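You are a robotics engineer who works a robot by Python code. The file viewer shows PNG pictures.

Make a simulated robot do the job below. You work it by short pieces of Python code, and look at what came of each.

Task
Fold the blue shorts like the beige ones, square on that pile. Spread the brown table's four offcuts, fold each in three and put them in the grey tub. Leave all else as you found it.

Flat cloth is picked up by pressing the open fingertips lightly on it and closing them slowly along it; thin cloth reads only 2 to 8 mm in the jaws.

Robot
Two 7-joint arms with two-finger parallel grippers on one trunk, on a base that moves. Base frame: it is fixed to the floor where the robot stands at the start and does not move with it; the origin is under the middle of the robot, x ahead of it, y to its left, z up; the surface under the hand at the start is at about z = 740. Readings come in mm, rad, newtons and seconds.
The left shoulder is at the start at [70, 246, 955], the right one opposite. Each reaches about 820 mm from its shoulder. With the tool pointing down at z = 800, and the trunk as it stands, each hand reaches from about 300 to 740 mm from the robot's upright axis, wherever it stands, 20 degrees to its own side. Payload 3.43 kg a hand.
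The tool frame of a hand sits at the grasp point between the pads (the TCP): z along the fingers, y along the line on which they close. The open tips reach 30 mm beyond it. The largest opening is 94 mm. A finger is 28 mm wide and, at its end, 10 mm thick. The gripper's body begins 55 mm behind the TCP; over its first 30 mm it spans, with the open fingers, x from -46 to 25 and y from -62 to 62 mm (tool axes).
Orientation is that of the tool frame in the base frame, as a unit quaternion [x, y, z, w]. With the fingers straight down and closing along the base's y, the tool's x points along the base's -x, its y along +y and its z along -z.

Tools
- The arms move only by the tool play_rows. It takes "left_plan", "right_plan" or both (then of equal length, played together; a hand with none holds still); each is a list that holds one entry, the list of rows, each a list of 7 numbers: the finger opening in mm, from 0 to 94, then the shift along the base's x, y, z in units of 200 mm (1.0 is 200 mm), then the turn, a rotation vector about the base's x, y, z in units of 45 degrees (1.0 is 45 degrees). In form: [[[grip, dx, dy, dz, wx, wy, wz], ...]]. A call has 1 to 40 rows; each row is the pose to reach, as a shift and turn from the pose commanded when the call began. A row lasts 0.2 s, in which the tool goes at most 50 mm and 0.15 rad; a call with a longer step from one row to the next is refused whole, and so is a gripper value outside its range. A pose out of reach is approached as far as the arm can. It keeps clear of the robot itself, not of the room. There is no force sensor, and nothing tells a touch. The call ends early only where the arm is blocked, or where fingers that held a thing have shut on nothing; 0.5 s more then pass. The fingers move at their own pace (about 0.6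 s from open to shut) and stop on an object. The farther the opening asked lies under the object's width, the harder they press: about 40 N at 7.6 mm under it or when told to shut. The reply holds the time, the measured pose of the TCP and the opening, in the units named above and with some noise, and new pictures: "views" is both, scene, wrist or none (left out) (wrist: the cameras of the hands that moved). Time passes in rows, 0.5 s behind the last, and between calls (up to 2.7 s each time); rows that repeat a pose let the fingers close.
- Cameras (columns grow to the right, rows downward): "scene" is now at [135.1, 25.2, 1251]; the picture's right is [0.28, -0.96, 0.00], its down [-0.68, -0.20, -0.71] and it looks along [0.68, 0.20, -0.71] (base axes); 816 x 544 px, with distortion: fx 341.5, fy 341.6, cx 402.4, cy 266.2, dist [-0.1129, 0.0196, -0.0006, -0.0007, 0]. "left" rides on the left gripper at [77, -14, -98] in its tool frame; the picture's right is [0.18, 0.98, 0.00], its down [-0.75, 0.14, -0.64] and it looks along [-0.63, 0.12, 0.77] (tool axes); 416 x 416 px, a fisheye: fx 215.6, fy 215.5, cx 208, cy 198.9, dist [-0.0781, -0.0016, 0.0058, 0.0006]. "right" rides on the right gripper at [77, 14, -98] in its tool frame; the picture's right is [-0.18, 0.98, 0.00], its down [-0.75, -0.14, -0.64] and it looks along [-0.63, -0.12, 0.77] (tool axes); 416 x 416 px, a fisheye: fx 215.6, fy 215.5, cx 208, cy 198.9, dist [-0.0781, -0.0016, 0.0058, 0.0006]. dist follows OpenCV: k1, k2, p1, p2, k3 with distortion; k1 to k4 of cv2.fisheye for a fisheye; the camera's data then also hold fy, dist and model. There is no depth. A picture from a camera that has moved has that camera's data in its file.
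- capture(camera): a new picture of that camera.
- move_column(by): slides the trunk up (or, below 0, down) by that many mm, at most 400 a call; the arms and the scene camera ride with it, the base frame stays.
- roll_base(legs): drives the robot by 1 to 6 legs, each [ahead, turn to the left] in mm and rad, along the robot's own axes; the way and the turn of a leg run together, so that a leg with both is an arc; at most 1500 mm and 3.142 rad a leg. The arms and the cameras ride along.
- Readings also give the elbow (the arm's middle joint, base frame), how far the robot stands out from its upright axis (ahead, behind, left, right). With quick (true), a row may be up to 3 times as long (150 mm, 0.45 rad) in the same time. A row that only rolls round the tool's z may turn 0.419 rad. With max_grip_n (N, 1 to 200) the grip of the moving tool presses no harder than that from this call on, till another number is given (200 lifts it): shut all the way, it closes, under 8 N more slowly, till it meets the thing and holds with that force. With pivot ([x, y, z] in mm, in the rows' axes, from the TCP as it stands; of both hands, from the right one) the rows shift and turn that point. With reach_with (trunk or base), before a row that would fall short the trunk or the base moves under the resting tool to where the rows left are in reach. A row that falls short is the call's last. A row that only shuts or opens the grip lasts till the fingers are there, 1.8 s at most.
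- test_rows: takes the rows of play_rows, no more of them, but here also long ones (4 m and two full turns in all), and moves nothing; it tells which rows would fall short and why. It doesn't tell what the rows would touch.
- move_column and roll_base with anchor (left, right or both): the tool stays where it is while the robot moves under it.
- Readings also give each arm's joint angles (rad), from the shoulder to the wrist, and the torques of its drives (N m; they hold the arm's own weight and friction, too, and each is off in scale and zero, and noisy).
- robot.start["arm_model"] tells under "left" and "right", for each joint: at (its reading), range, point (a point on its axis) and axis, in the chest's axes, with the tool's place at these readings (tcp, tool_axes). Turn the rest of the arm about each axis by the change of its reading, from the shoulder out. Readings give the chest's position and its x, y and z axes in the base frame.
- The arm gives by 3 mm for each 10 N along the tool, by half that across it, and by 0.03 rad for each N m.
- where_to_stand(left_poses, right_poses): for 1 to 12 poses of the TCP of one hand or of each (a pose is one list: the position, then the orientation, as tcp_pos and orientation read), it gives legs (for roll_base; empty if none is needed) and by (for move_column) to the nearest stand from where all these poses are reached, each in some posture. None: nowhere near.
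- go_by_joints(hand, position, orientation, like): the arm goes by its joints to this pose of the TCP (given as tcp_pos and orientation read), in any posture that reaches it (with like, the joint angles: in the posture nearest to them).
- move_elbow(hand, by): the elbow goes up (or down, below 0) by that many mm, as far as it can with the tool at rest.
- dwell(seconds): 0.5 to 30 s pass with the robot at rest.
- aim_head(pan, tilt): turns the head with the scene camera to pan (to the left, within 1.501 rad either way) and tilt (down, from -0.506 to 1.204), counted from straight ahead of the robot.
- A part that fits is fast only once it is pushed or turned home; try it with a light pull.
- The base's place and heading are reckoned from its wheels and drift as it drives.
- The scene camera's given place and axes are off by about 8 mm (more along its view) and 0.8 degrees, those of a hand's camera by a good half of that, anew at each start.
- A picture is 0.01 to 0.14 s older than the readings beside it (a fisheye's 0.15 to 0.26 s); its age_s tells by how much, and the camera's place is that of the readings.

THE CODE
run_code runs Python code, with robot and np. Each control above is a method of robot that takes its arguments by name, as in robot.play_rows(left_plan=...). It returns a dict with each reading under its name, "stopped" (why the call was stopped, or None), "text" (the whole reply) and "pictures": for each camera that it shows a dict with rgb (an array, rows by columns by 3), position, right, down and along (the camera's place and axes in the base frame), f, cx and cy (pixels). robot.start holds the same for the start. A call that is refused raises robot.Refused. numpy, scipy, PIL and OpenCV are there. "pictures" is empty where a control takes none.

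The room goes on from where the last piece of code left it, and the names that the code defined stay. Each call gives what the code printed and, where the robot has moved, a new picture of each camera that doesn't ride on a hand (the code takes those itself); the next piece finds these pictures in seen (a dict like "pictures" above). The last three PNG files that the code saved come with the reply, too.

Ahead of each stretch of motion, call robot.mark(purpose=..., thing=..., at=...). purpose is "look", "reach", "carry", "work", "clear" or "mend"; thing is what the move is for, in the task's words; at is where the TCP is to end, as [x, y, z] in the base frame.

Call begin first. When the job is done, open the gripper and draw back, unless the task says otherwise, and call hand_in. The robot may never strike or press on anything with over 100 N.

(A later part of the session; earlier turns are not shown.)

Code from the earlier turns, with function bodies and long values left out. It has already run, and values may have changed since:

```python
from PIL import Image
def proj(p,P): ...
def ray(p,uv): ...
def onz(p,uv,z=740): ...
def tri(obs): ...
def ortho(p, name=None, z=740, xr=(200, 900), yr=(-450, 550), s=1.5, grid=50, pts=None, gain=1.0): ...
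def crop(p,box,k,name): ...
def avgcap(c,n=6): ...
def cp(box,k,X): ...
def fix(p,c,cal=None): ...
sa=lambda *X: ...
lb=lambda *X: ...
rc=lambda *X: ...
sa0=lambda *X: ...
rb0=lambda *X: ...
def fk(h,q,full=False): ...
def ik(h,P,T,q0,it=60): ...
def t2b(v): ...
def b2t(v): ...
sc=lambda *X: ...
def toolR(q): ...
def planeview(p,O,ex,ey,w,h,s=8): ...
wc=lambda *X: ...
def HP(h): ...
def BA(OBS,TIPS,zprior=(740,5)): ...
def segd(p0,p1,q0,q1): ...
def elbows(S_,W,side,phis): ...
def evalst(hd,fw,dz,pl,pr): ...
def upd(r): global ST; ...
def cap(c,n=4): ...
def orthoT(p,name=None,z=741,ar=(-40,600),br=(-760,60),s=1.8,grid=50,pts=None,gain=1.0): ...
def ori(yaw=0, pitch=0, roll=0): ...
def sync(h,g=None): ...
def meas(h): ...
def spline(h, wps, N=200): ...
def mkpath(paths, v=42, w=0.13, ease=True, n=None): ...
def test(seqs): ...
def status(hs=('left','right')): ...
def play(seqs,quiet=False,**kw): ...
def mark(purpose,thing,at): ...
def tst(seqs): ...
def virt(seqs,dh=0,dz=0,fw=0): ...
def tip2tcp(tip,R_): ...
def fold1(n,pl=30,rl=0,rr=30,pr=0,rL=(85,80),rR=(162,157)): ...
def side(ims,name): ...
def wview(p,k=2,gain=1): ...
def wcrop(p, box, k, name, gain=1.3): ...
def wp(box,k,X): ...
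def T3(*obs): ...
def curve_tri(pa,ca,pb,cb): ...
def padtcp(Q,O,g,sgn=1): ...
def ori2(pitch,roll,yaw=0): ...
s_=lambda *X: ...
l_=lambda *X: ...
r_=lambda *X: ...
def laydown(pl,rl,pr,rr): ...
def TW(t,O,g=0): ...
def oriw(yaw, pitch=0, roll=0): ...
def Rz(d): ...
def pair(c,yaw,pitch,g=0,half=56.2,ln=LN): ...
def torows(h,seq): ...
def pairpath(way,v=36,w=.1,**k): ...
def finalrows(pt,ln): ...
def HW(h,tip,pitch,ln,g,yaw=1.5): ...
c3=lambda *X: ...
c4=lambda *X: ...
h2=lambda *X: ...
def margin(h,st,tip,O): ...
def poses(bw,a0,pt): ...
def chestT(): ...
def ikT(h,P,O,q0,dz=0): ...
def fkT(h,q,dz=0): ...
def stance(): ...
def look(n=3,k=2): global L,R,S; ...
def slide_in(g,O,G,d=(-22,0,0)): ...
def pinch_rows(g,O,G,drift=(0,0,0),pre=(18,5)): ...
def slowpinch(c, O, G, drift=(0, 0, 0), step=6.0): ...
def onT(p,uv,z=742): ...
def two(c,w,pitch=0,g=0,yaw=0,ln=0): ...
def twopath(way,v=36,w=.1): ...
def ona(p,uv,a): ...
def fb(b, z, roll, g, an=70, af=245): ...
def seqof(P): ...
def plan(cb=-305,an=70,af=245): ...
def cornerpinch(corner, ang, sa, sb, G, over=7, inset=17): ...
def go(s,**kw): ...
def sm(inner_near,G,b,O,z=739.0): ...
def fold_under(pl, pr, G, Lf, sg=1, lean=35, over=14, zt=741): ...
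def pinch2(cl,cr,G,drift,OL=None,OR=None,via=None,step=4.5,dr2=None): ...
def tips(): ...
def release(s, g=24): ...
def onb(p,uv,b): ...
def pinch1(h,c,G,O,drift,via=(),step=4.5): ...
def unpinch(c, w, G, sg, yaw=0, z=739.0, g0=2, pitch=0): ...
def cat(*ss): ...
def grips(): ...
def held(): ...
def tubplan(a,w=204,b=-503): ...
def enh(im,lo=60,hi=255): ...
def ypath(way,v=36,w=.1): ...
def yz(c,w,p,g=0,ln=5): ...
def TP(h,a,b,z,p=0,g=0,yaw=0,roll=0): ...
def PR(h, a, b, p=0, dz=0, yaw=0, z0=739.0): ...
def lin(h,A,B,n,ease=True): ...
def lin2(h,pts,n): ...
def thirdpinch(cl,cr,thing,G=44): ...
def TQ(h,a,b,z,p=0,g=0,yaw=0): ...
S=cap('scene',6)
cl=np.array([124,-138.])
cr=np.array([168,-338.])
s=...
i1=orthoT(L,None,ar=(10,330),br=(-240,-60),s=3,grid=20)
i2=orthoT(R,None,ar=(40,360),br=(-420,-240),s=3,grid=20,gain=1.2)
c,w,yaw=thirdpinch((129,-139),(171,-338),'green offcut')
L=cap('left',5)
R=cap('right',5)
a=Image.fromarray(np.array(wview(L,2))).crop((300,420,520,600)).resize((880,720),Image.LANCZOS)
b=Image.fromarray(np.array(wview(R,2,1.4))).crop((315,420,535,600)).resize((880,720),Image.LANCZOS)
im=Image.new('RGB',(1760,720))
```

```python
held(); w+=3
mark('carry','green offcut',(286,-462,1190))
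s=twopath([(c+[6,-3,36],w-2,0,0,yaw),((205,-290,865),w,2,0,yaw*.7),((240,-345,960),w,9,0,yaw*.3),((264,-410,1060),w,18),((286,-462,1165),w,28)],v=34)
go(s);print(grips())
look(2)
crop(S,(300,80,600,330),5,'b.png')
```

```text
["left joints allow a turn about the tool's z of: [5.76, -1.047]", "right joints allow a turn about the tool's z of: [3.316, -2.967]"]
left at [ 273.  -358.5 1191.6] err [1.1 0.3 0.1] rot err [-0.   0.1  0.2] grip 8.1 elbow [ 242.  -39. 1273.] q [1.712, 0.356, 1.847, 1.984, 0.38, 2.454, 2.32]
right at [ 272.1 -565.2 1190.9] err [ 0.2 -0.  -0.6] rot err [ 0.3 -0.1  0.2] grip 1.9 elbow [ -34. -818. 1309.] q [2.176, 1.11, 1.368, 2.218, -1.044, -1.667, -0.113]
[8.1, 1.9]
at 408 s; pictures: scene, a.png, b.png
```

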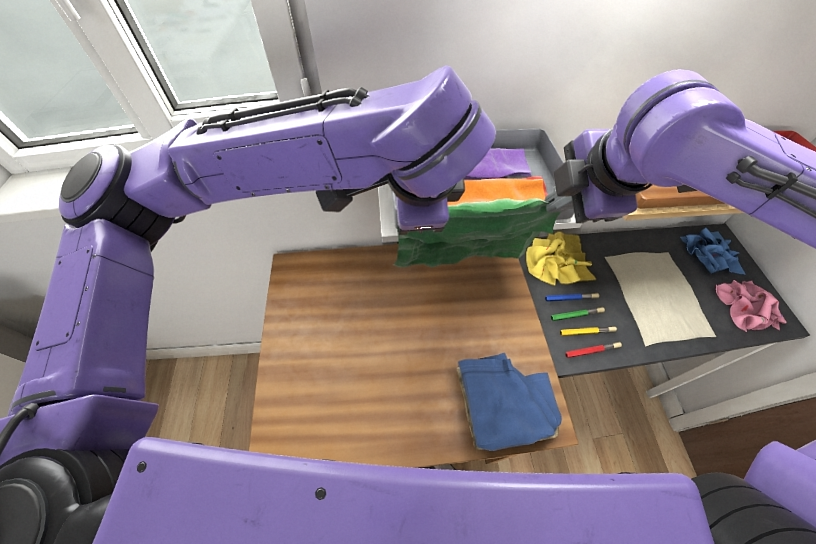

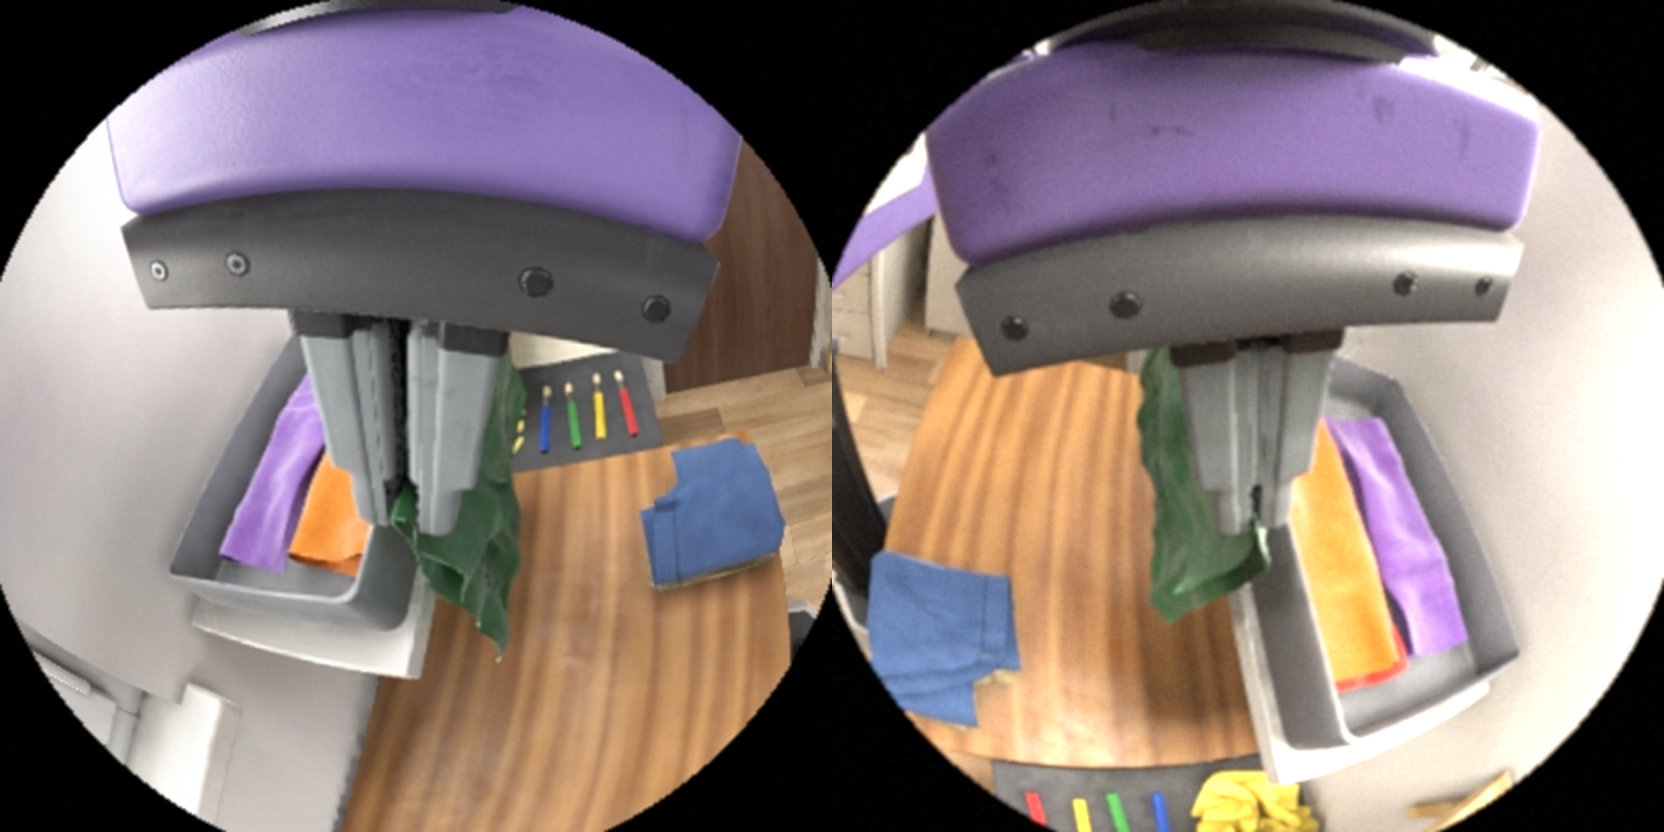

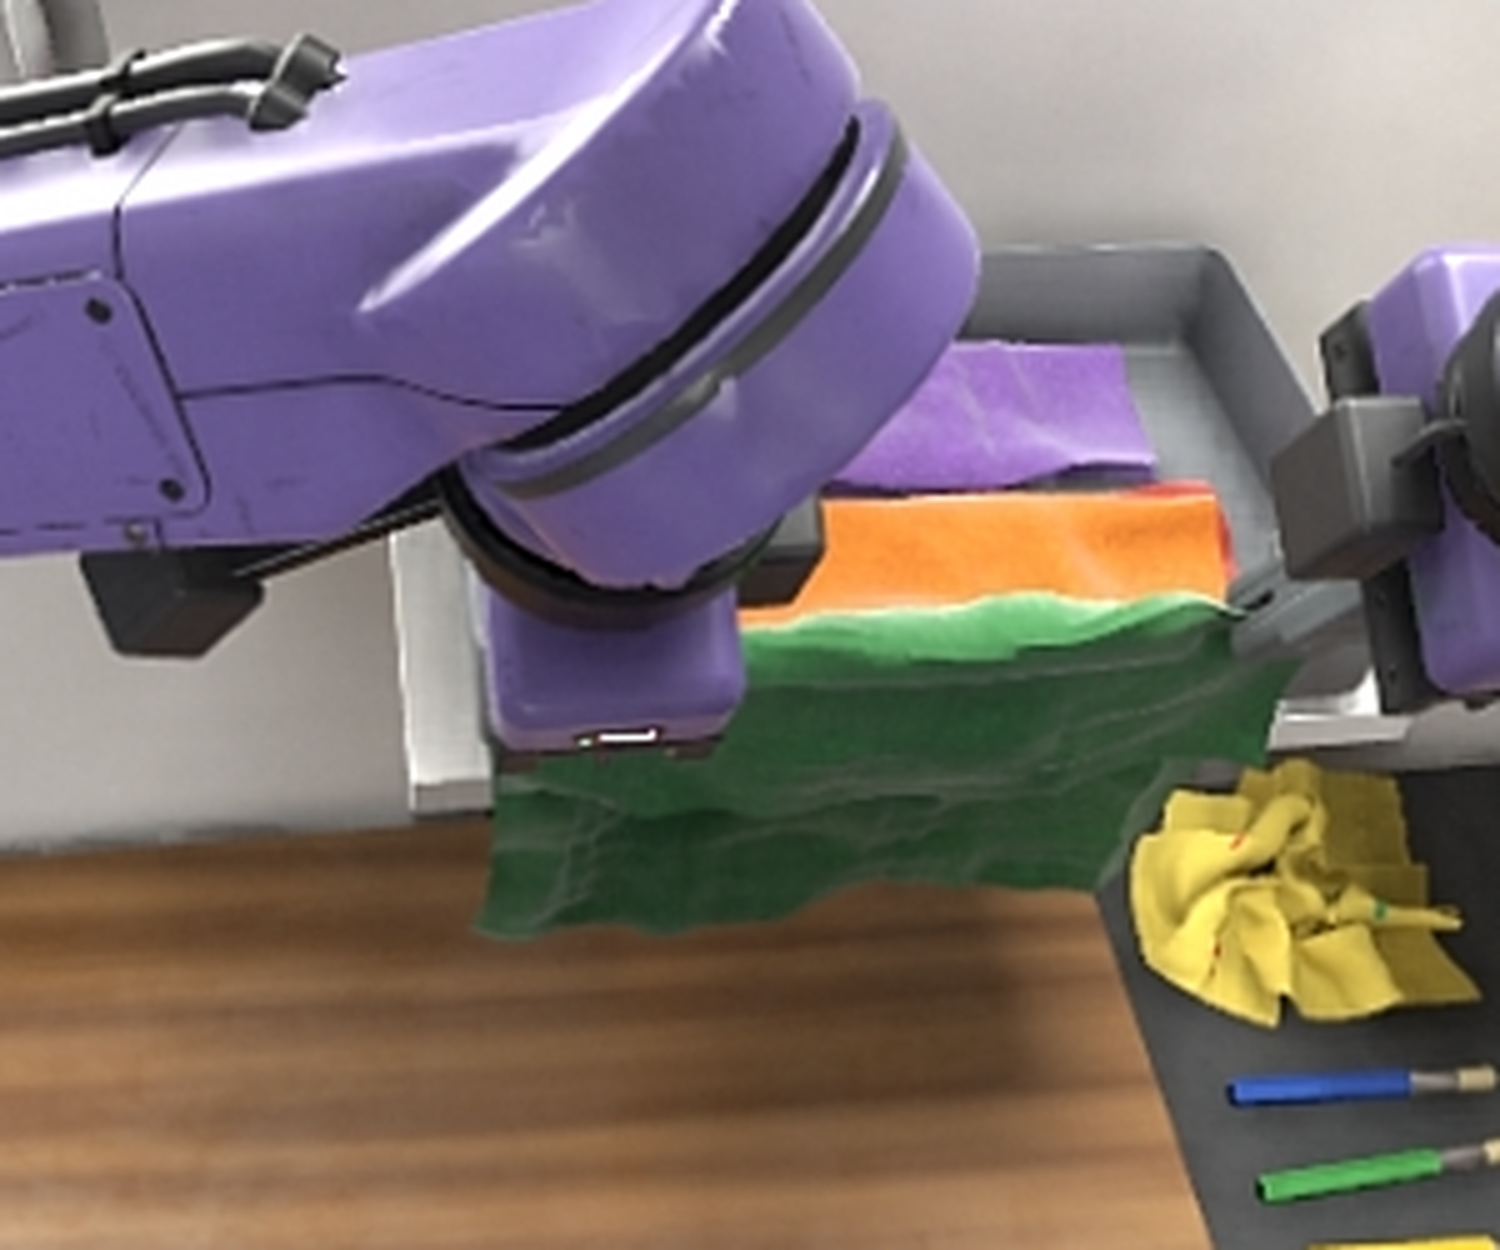

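```python
held(); tb=-506; w+=1.5
mark('carry','green offcut',(540,tb,1178))
s=twopath([((325,-492,1186),w,30),((400,tb,1198),w,30),((472,tb,1192),w,28),((518,tb,1168),w,27),((541,tb,1153),w,28)],v=28)
go(s);print(grips())
look(3)
crop(S,(370,90,600,250),6,'b.png')
```

```text
["left joints allow a turn about the tool's z of: [5.061, -1.222]", "right joints allow a turn about the tool's z of: [4.538, -2.269]"]
left at [ 526.9 -401.9 1179.7] err [-0.   0.1  0.2] rot err [ 0.  -0.1  0.2] grip 8.1 elbow [ 233. -151. 1260.] q [1.662, -0.033, 1.876, 0.791, 0.41, 1.895, 1.887]
right at [ 527.2 -610.3 1178.6] err [ 0.3 -0.4 -0.9] rot err [ 0.1 -0.2  0. ] grip 1.9 elbow [ 117. -700. 1301.] q [1.873, 0.471, 1.395, 1.0, -1.084, -1.452, -0.775]
[8.1, 1.9]
at 411 s; pictures: scene, a.png, b.png
```

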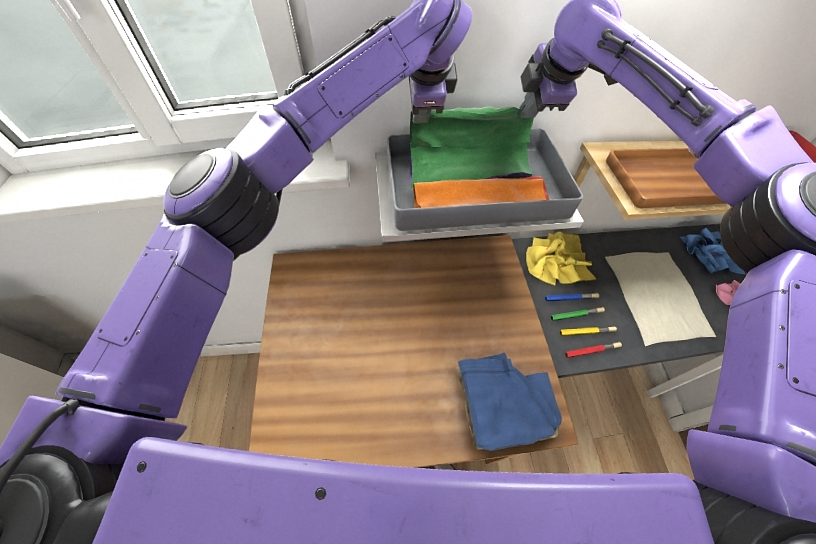

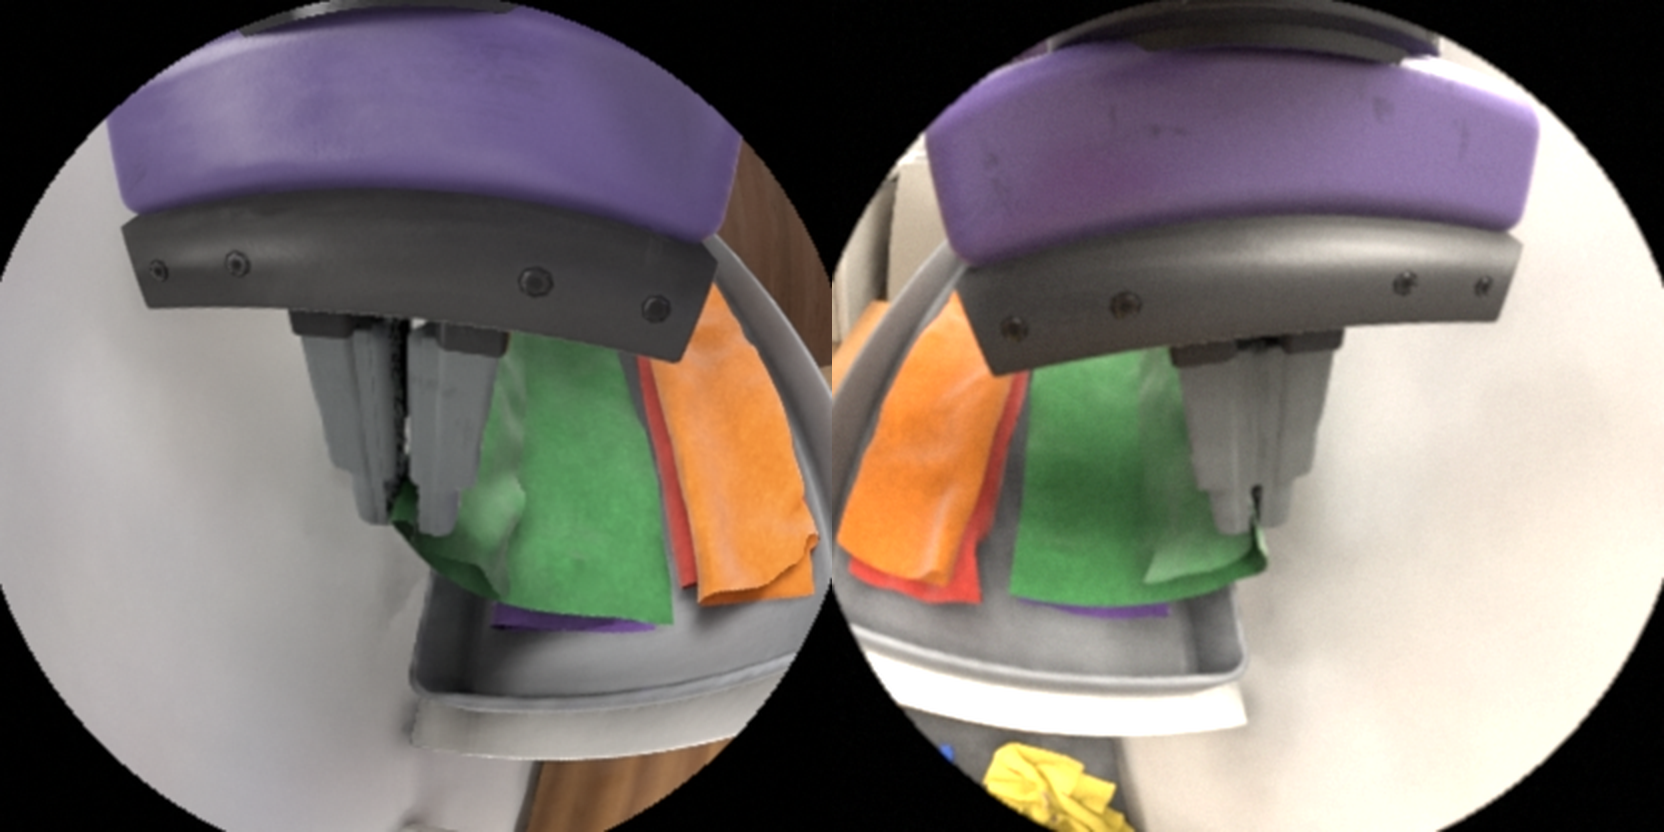

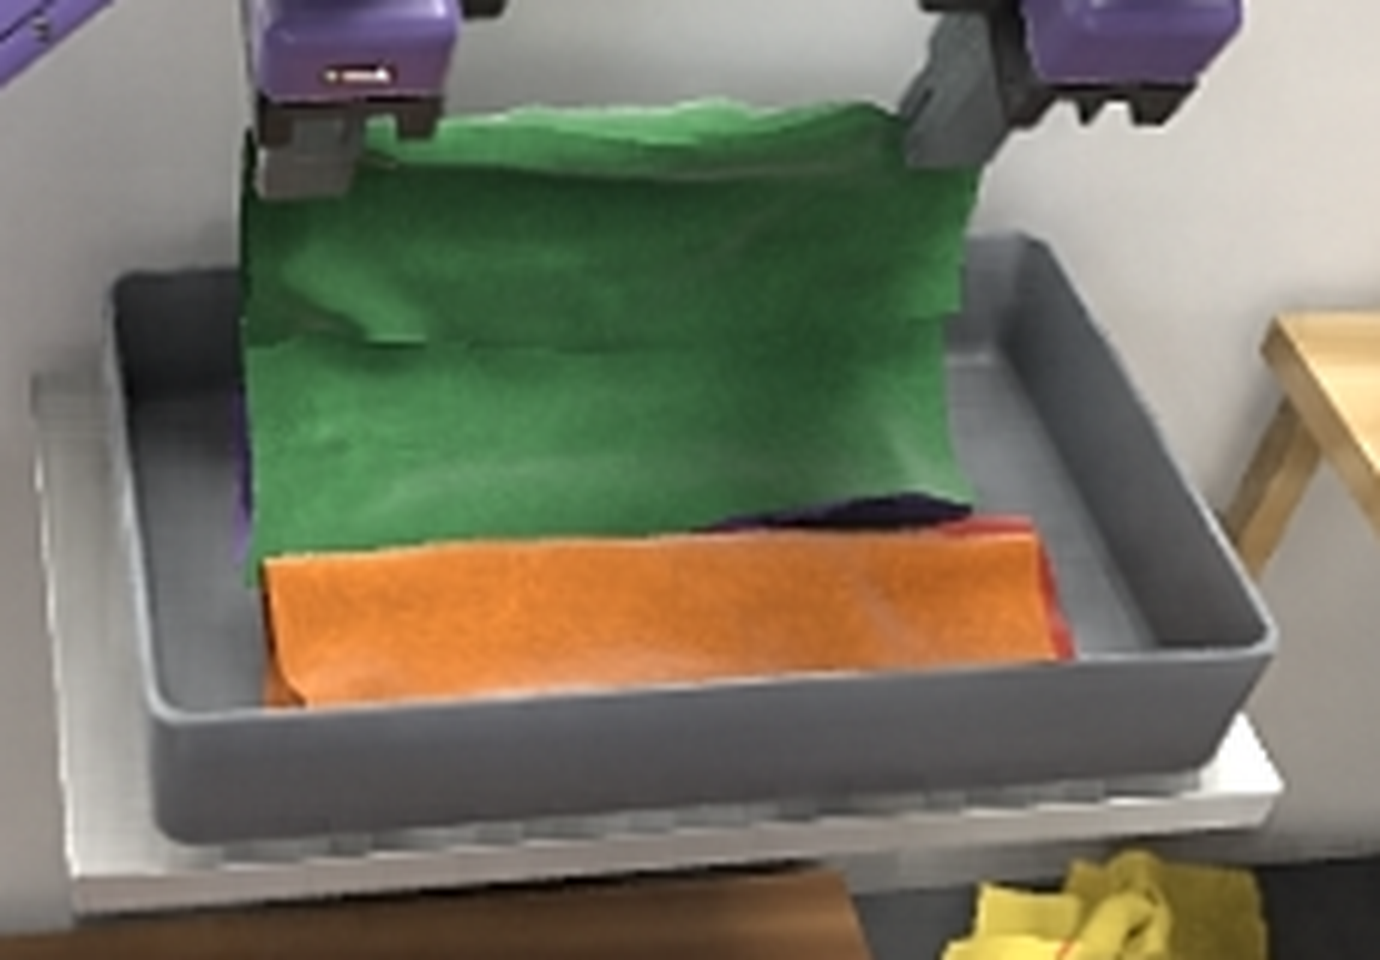

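```python
def tubw(z=1066,name='c.png',ar=(340,580)):
    i1=orthoT(L,None,z=z,ar=ar,br=(-520,-330),s=4,grid=20);i2=orthoT(R,None,z=z,ar=ar,br=(-680,-490),s=4,grid=20)
    im=Image.new('RGB',(i1.width+i2.width,i1.height));im.paste(i1,(0,0));im.paste(i2,(i1.width,0));im.save(name)
tubw(1064)
```

```text
at 411 s; pictures: c.png
```

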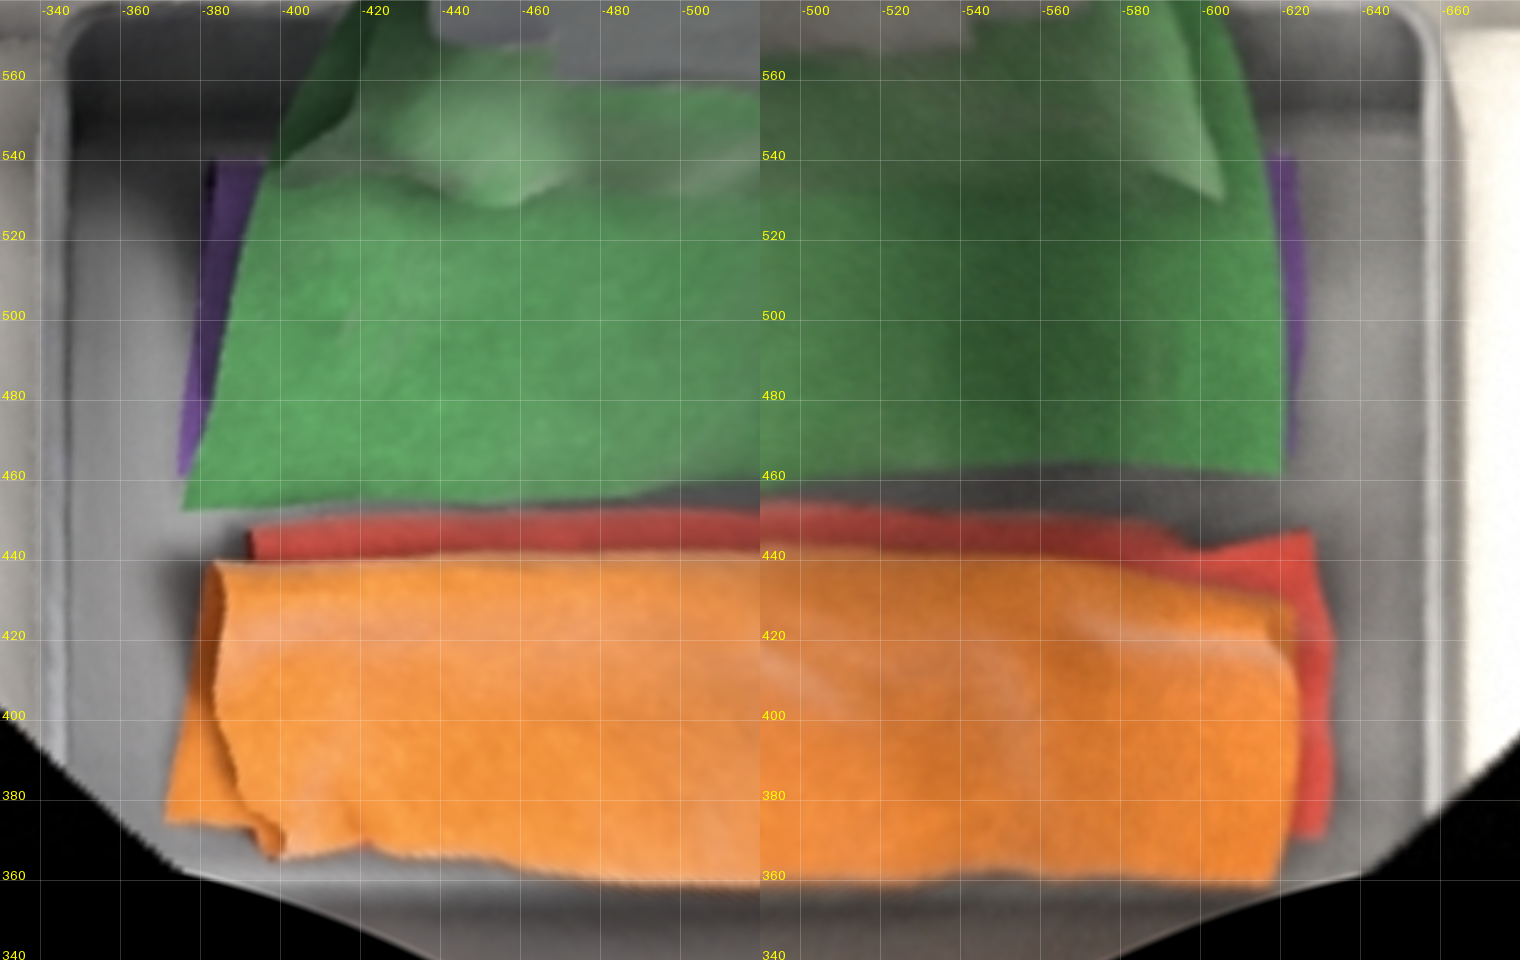

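```python
held()
mark('work','green offcut',(458,-500,1103))
s=twopath([((551,tb,1139),w,29),((545,tb+1,1127),w,30,0,.5),((520,tb+3,1115),w,31,0,1),((494,tb+5,1098),w,32,0,1.6),((473,tb+6,1081),w,32,0,2)],v=17)
go(s);print(grips())
look(3)
crop(S,(370,90,600,250),6,'b.png');tubw(1068)
```

```text
["left joints allow a turn about the tool's z of: [5.585, -1.571]", "right joints allow a turn about the tool's z of: [3.665, -2.443]"]
left at [ 453.7 -396.4 1106.2] err [ 0.2  0.3 -0.2] rot err [-0.1 -0.   0.1] grip 8.1 elbow [ 246.  -86. 1211.] q [1.504, 0.197, 1.778, 1.384, 0.276, 1.97, 2.231]
right at [ 461.3 -604.7 1106. ] err [ 0.5 -0.3 -0.4] rot err [ 0.1 -0.  -0. ] grip 1.9 elbow [  66. -769. 1278.] q [1.84, 0.773, 1.326, 1.548, -1.358, -1.243, -0.583]
[8.1, 1.9]
at 413 s; pictures: scene, a.png, b.png, c.png
```

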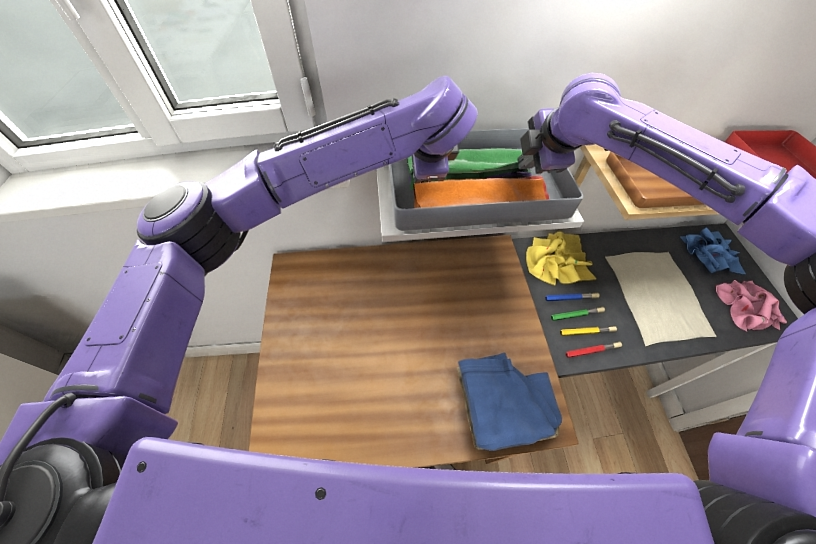

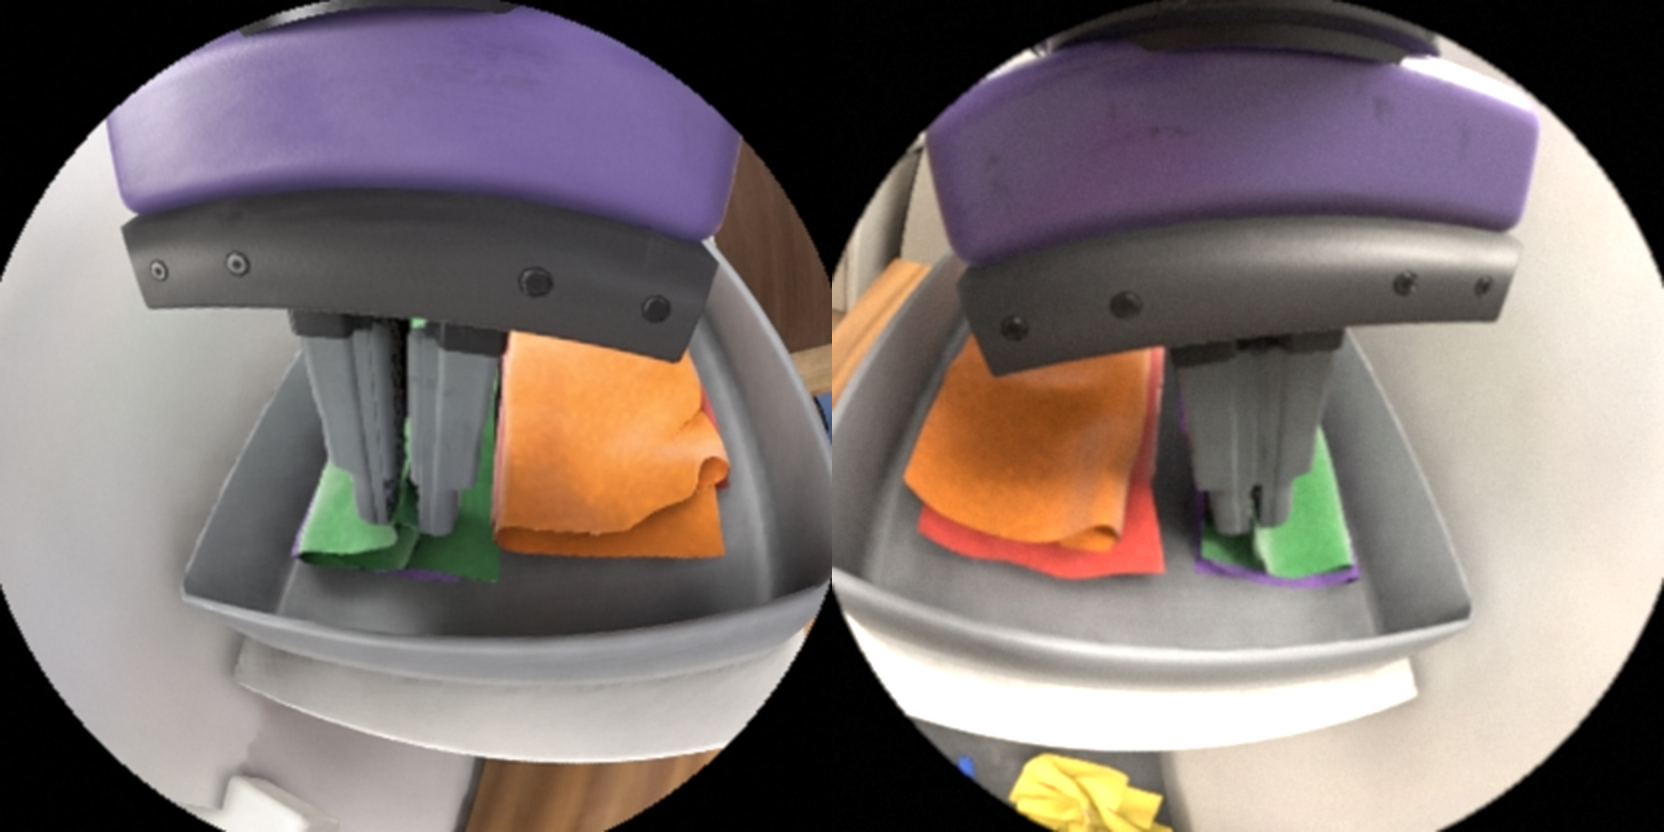

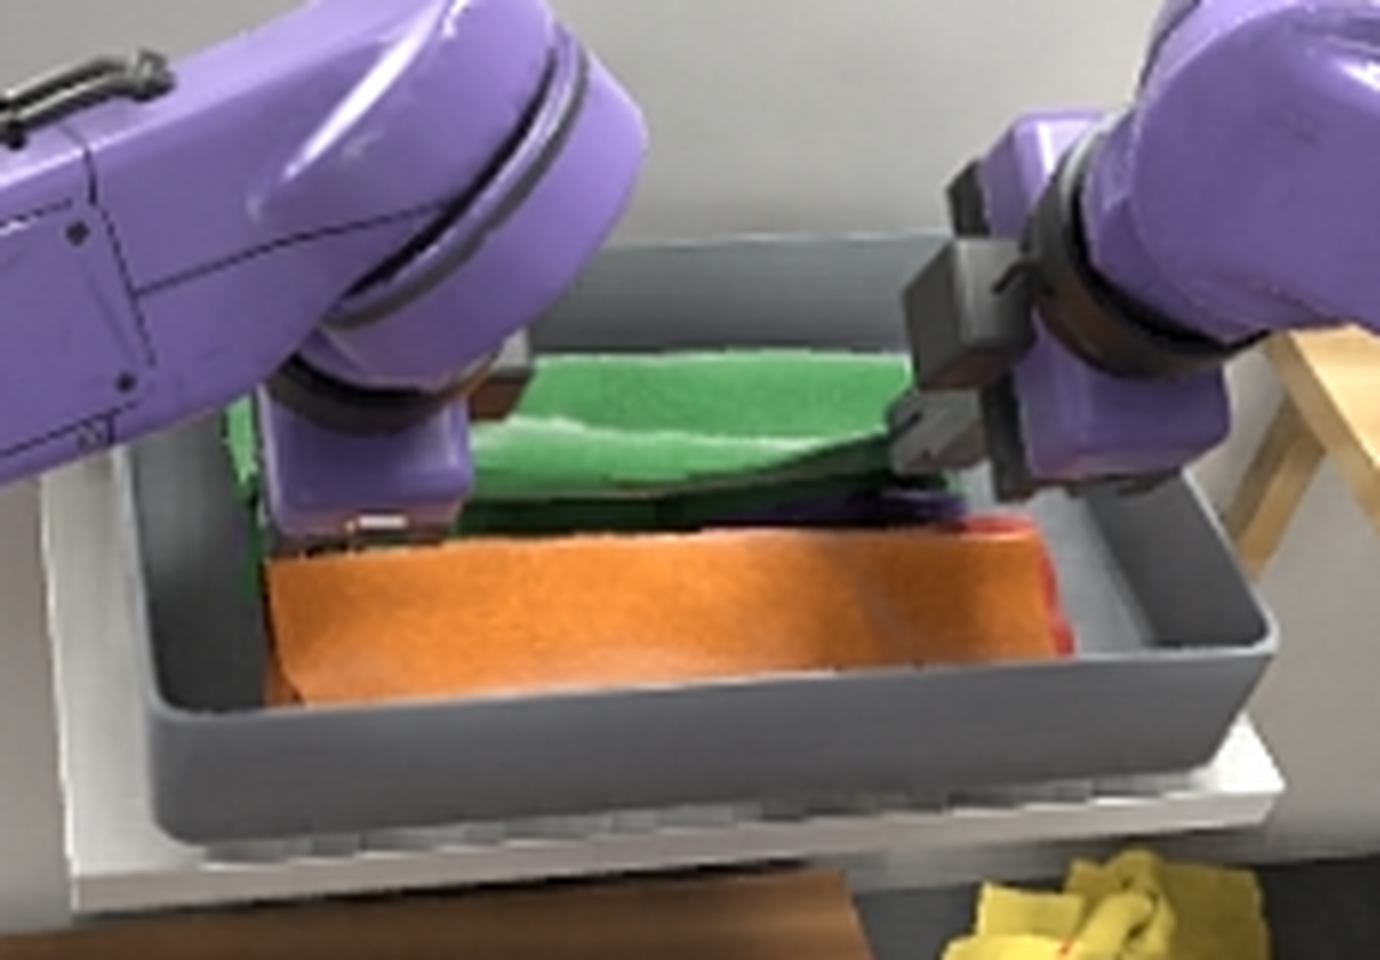

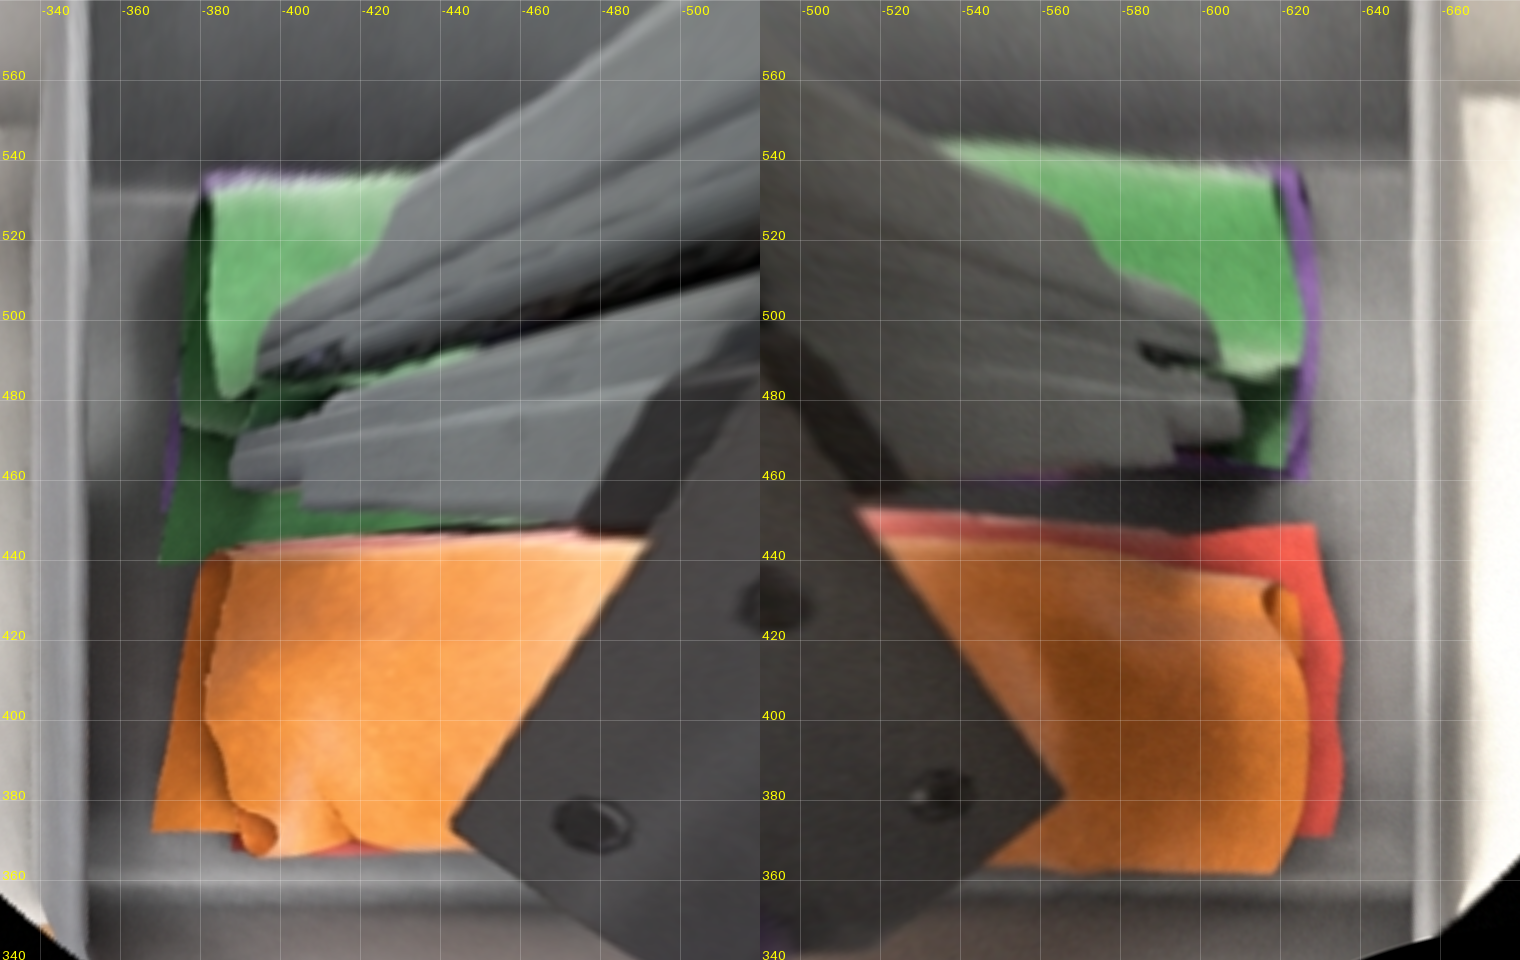

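```python
L=cap('left',5);R=cap('right',5);S=cap('scene',5)
a=Image.fromarray(np.array(wview(L,2,1.6))).crop((280,440,540,620)).resize((1040,720),Image.LANCZOS)
b=Image.fromarray(np.array(wview(R,2,1.6))).crop((330,440,550,620)).resize((880,720),Image.LANCZOS)
im=Image.new('RGB',(1920,720));im.paste(a,(0,0));im.paste(b,(1040,0));im.save('a.png')
crop(S,(395,140,455,210),16,'b.png')
```

```text
at 413 s; pictures: a.png, b.png
```

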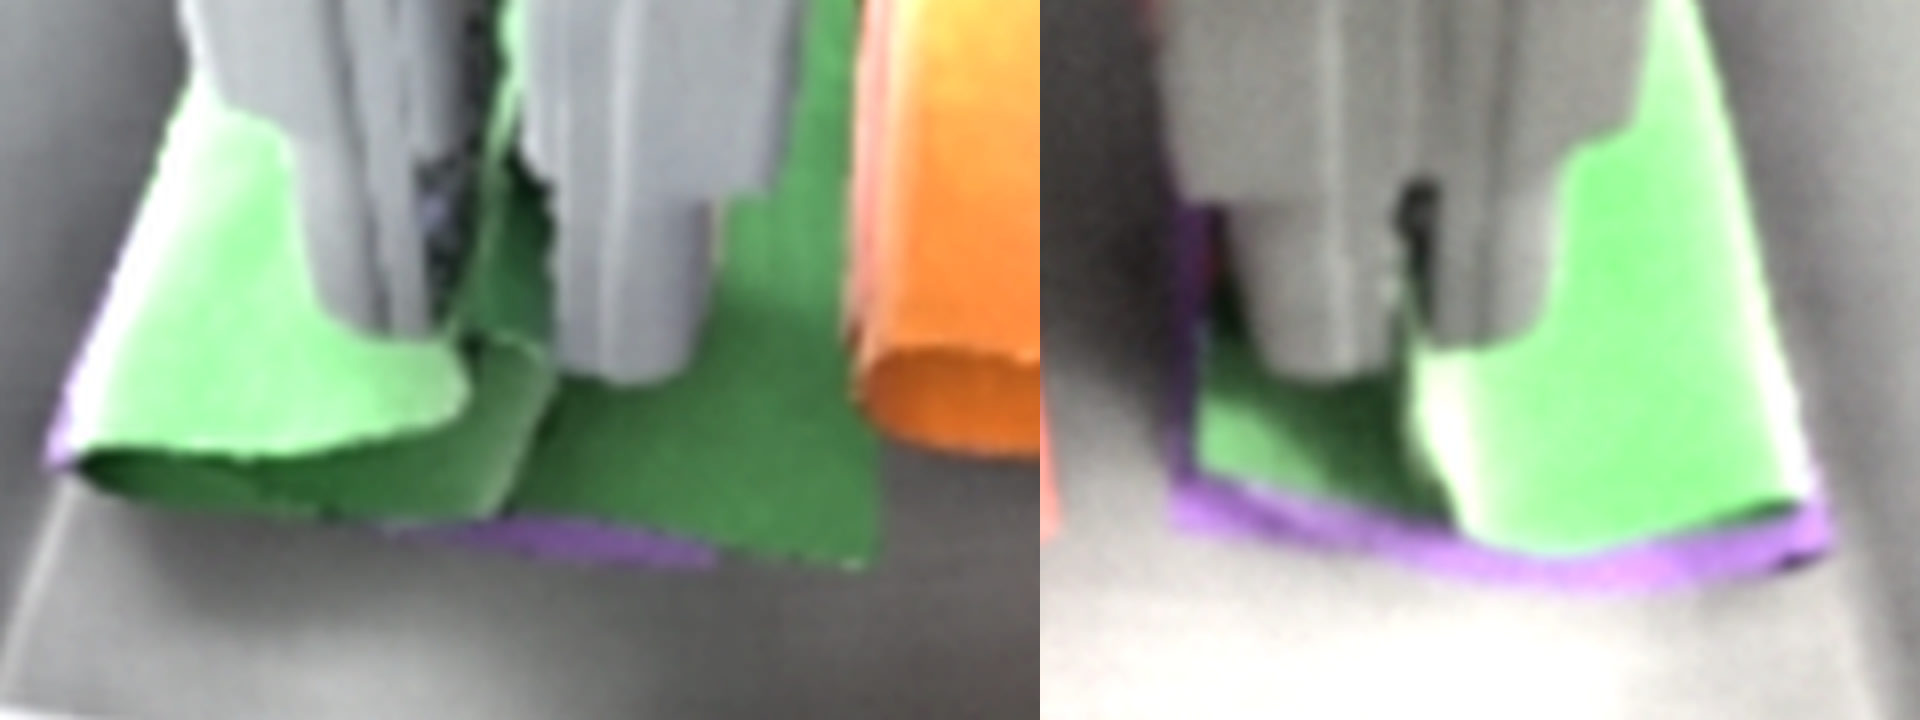

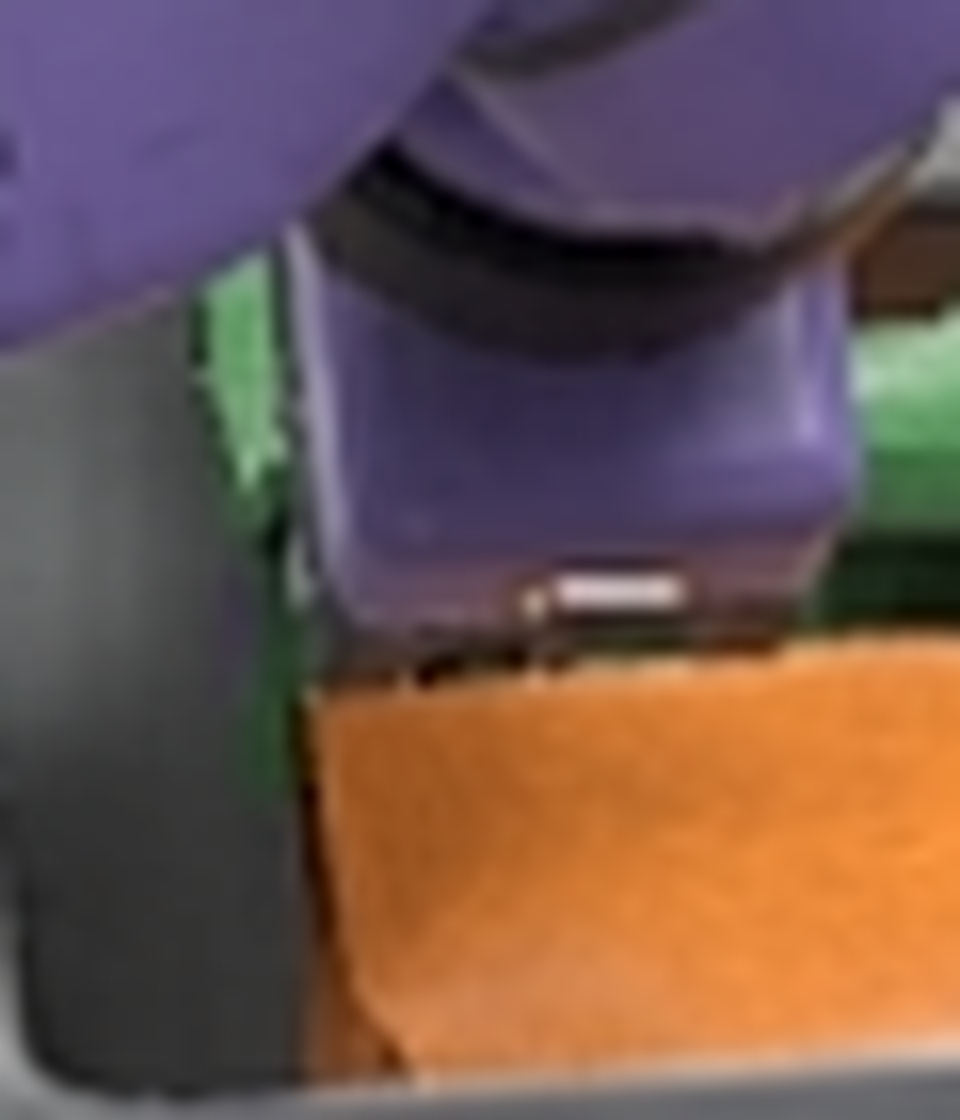

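```python
uL=wp((140,220),8,(880,568));uS=cp((395,140),16,(248,800))
print(T3((L,uL),(S,uS)))
for z in (1057,1062,1068): print(z,onT(L,uL,z), onT(L,wp((140,220),8,(70,462)),z),onT(L,wp((140,220),8,(718,558)),z), onT(R,wp((165,220),8,(1198-1040,470)),z), onT(R,wp((165,220),8,(1812-1040,500)),z))
print([b2t(t) for t in tips()])
```

```text
(array([ 442.6, -374. , 1059.7]), [1.1, 1.1])
1057 [ 443.2 -374.  1057. ] [ 546.6 -387.1 1057. ] [ 458.3 -375.7 1057. ] [ 469.  -615.4 1057. ] [ 550.3 -612.  1057. ]
1062 [ 440.9 -371.9 1062. ] [ 539.9 -384.5 1062. ] [ 455.4 -373.5 1062. ] [ 466.1 -618.1 1062. ] [ 544.2 -614.8 1062. ]
1068 [ 438.1 -369.5 1068. ] [ 531.9 -381.3 1068. ] [ 451.8 -370.9 1068. ] [ 462.7 -621.3 1068. ] [ 536.9 -618.2 1068. ]
[array([  82.2372877 , -721.44620235, 1081.        ]), array([  62.526561 , -928.3935196, 1081.       ])]
at 413 s; pictures: none, as the robot has not moved
```

```python
held()
mark('work','green offcut',(451,-500,1104))
s=seqof([two((469.5,tb+6.5,1080),w,32,0,3.6),two((467,tb+7,1078.5),w,32,0,5)])
go(s,quiet=True)
mark('clear','green offcut',(458,-500,1108))
s=release(seqof([two((467,tb+7,1078.45),w,32,0,5)]),24)
s={h:v[1:] for h,v in s.items()}
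go(s);print(grips())
look(3)
crop(S,(370,90,600,250),6,'b.png');tubw(1068)
```

```text
["left joints allow a turn about the tool's z of: [5.76, -1.571]", "right joints allow a turn about the tool's z of: [3.665, -2.269]"]
["left joints allow a turn about the tool's z of: [5.585, -1.571]", "right joints allow a turn about the tool's z of: [5.236, -2.269]"]
left at [ 449.5 -396.1 1107.6] err [ 0.6  0.1 -0.5] rot err [-0.2 -0.  -0.1] grip 24.1 elbow [ 246.  -89. 1215.] q [1.518, 0.187, 1.765, 1.382, 0.262, 2.011, 2.267]
right at [ 467.6 -603.3 1107.4] err [ 0.6  0.  -0.7] rot err [-0.  -0.2 -0. ] grip 23.7 elbow [  69. -767. 1276.] q [1.829, 0.764, 1.339, 1.517, -1.335, -1.22, -0.67]
[24.1, 23.7]
at 415 s; pictures: scene, a.png, b.png, c.png
```

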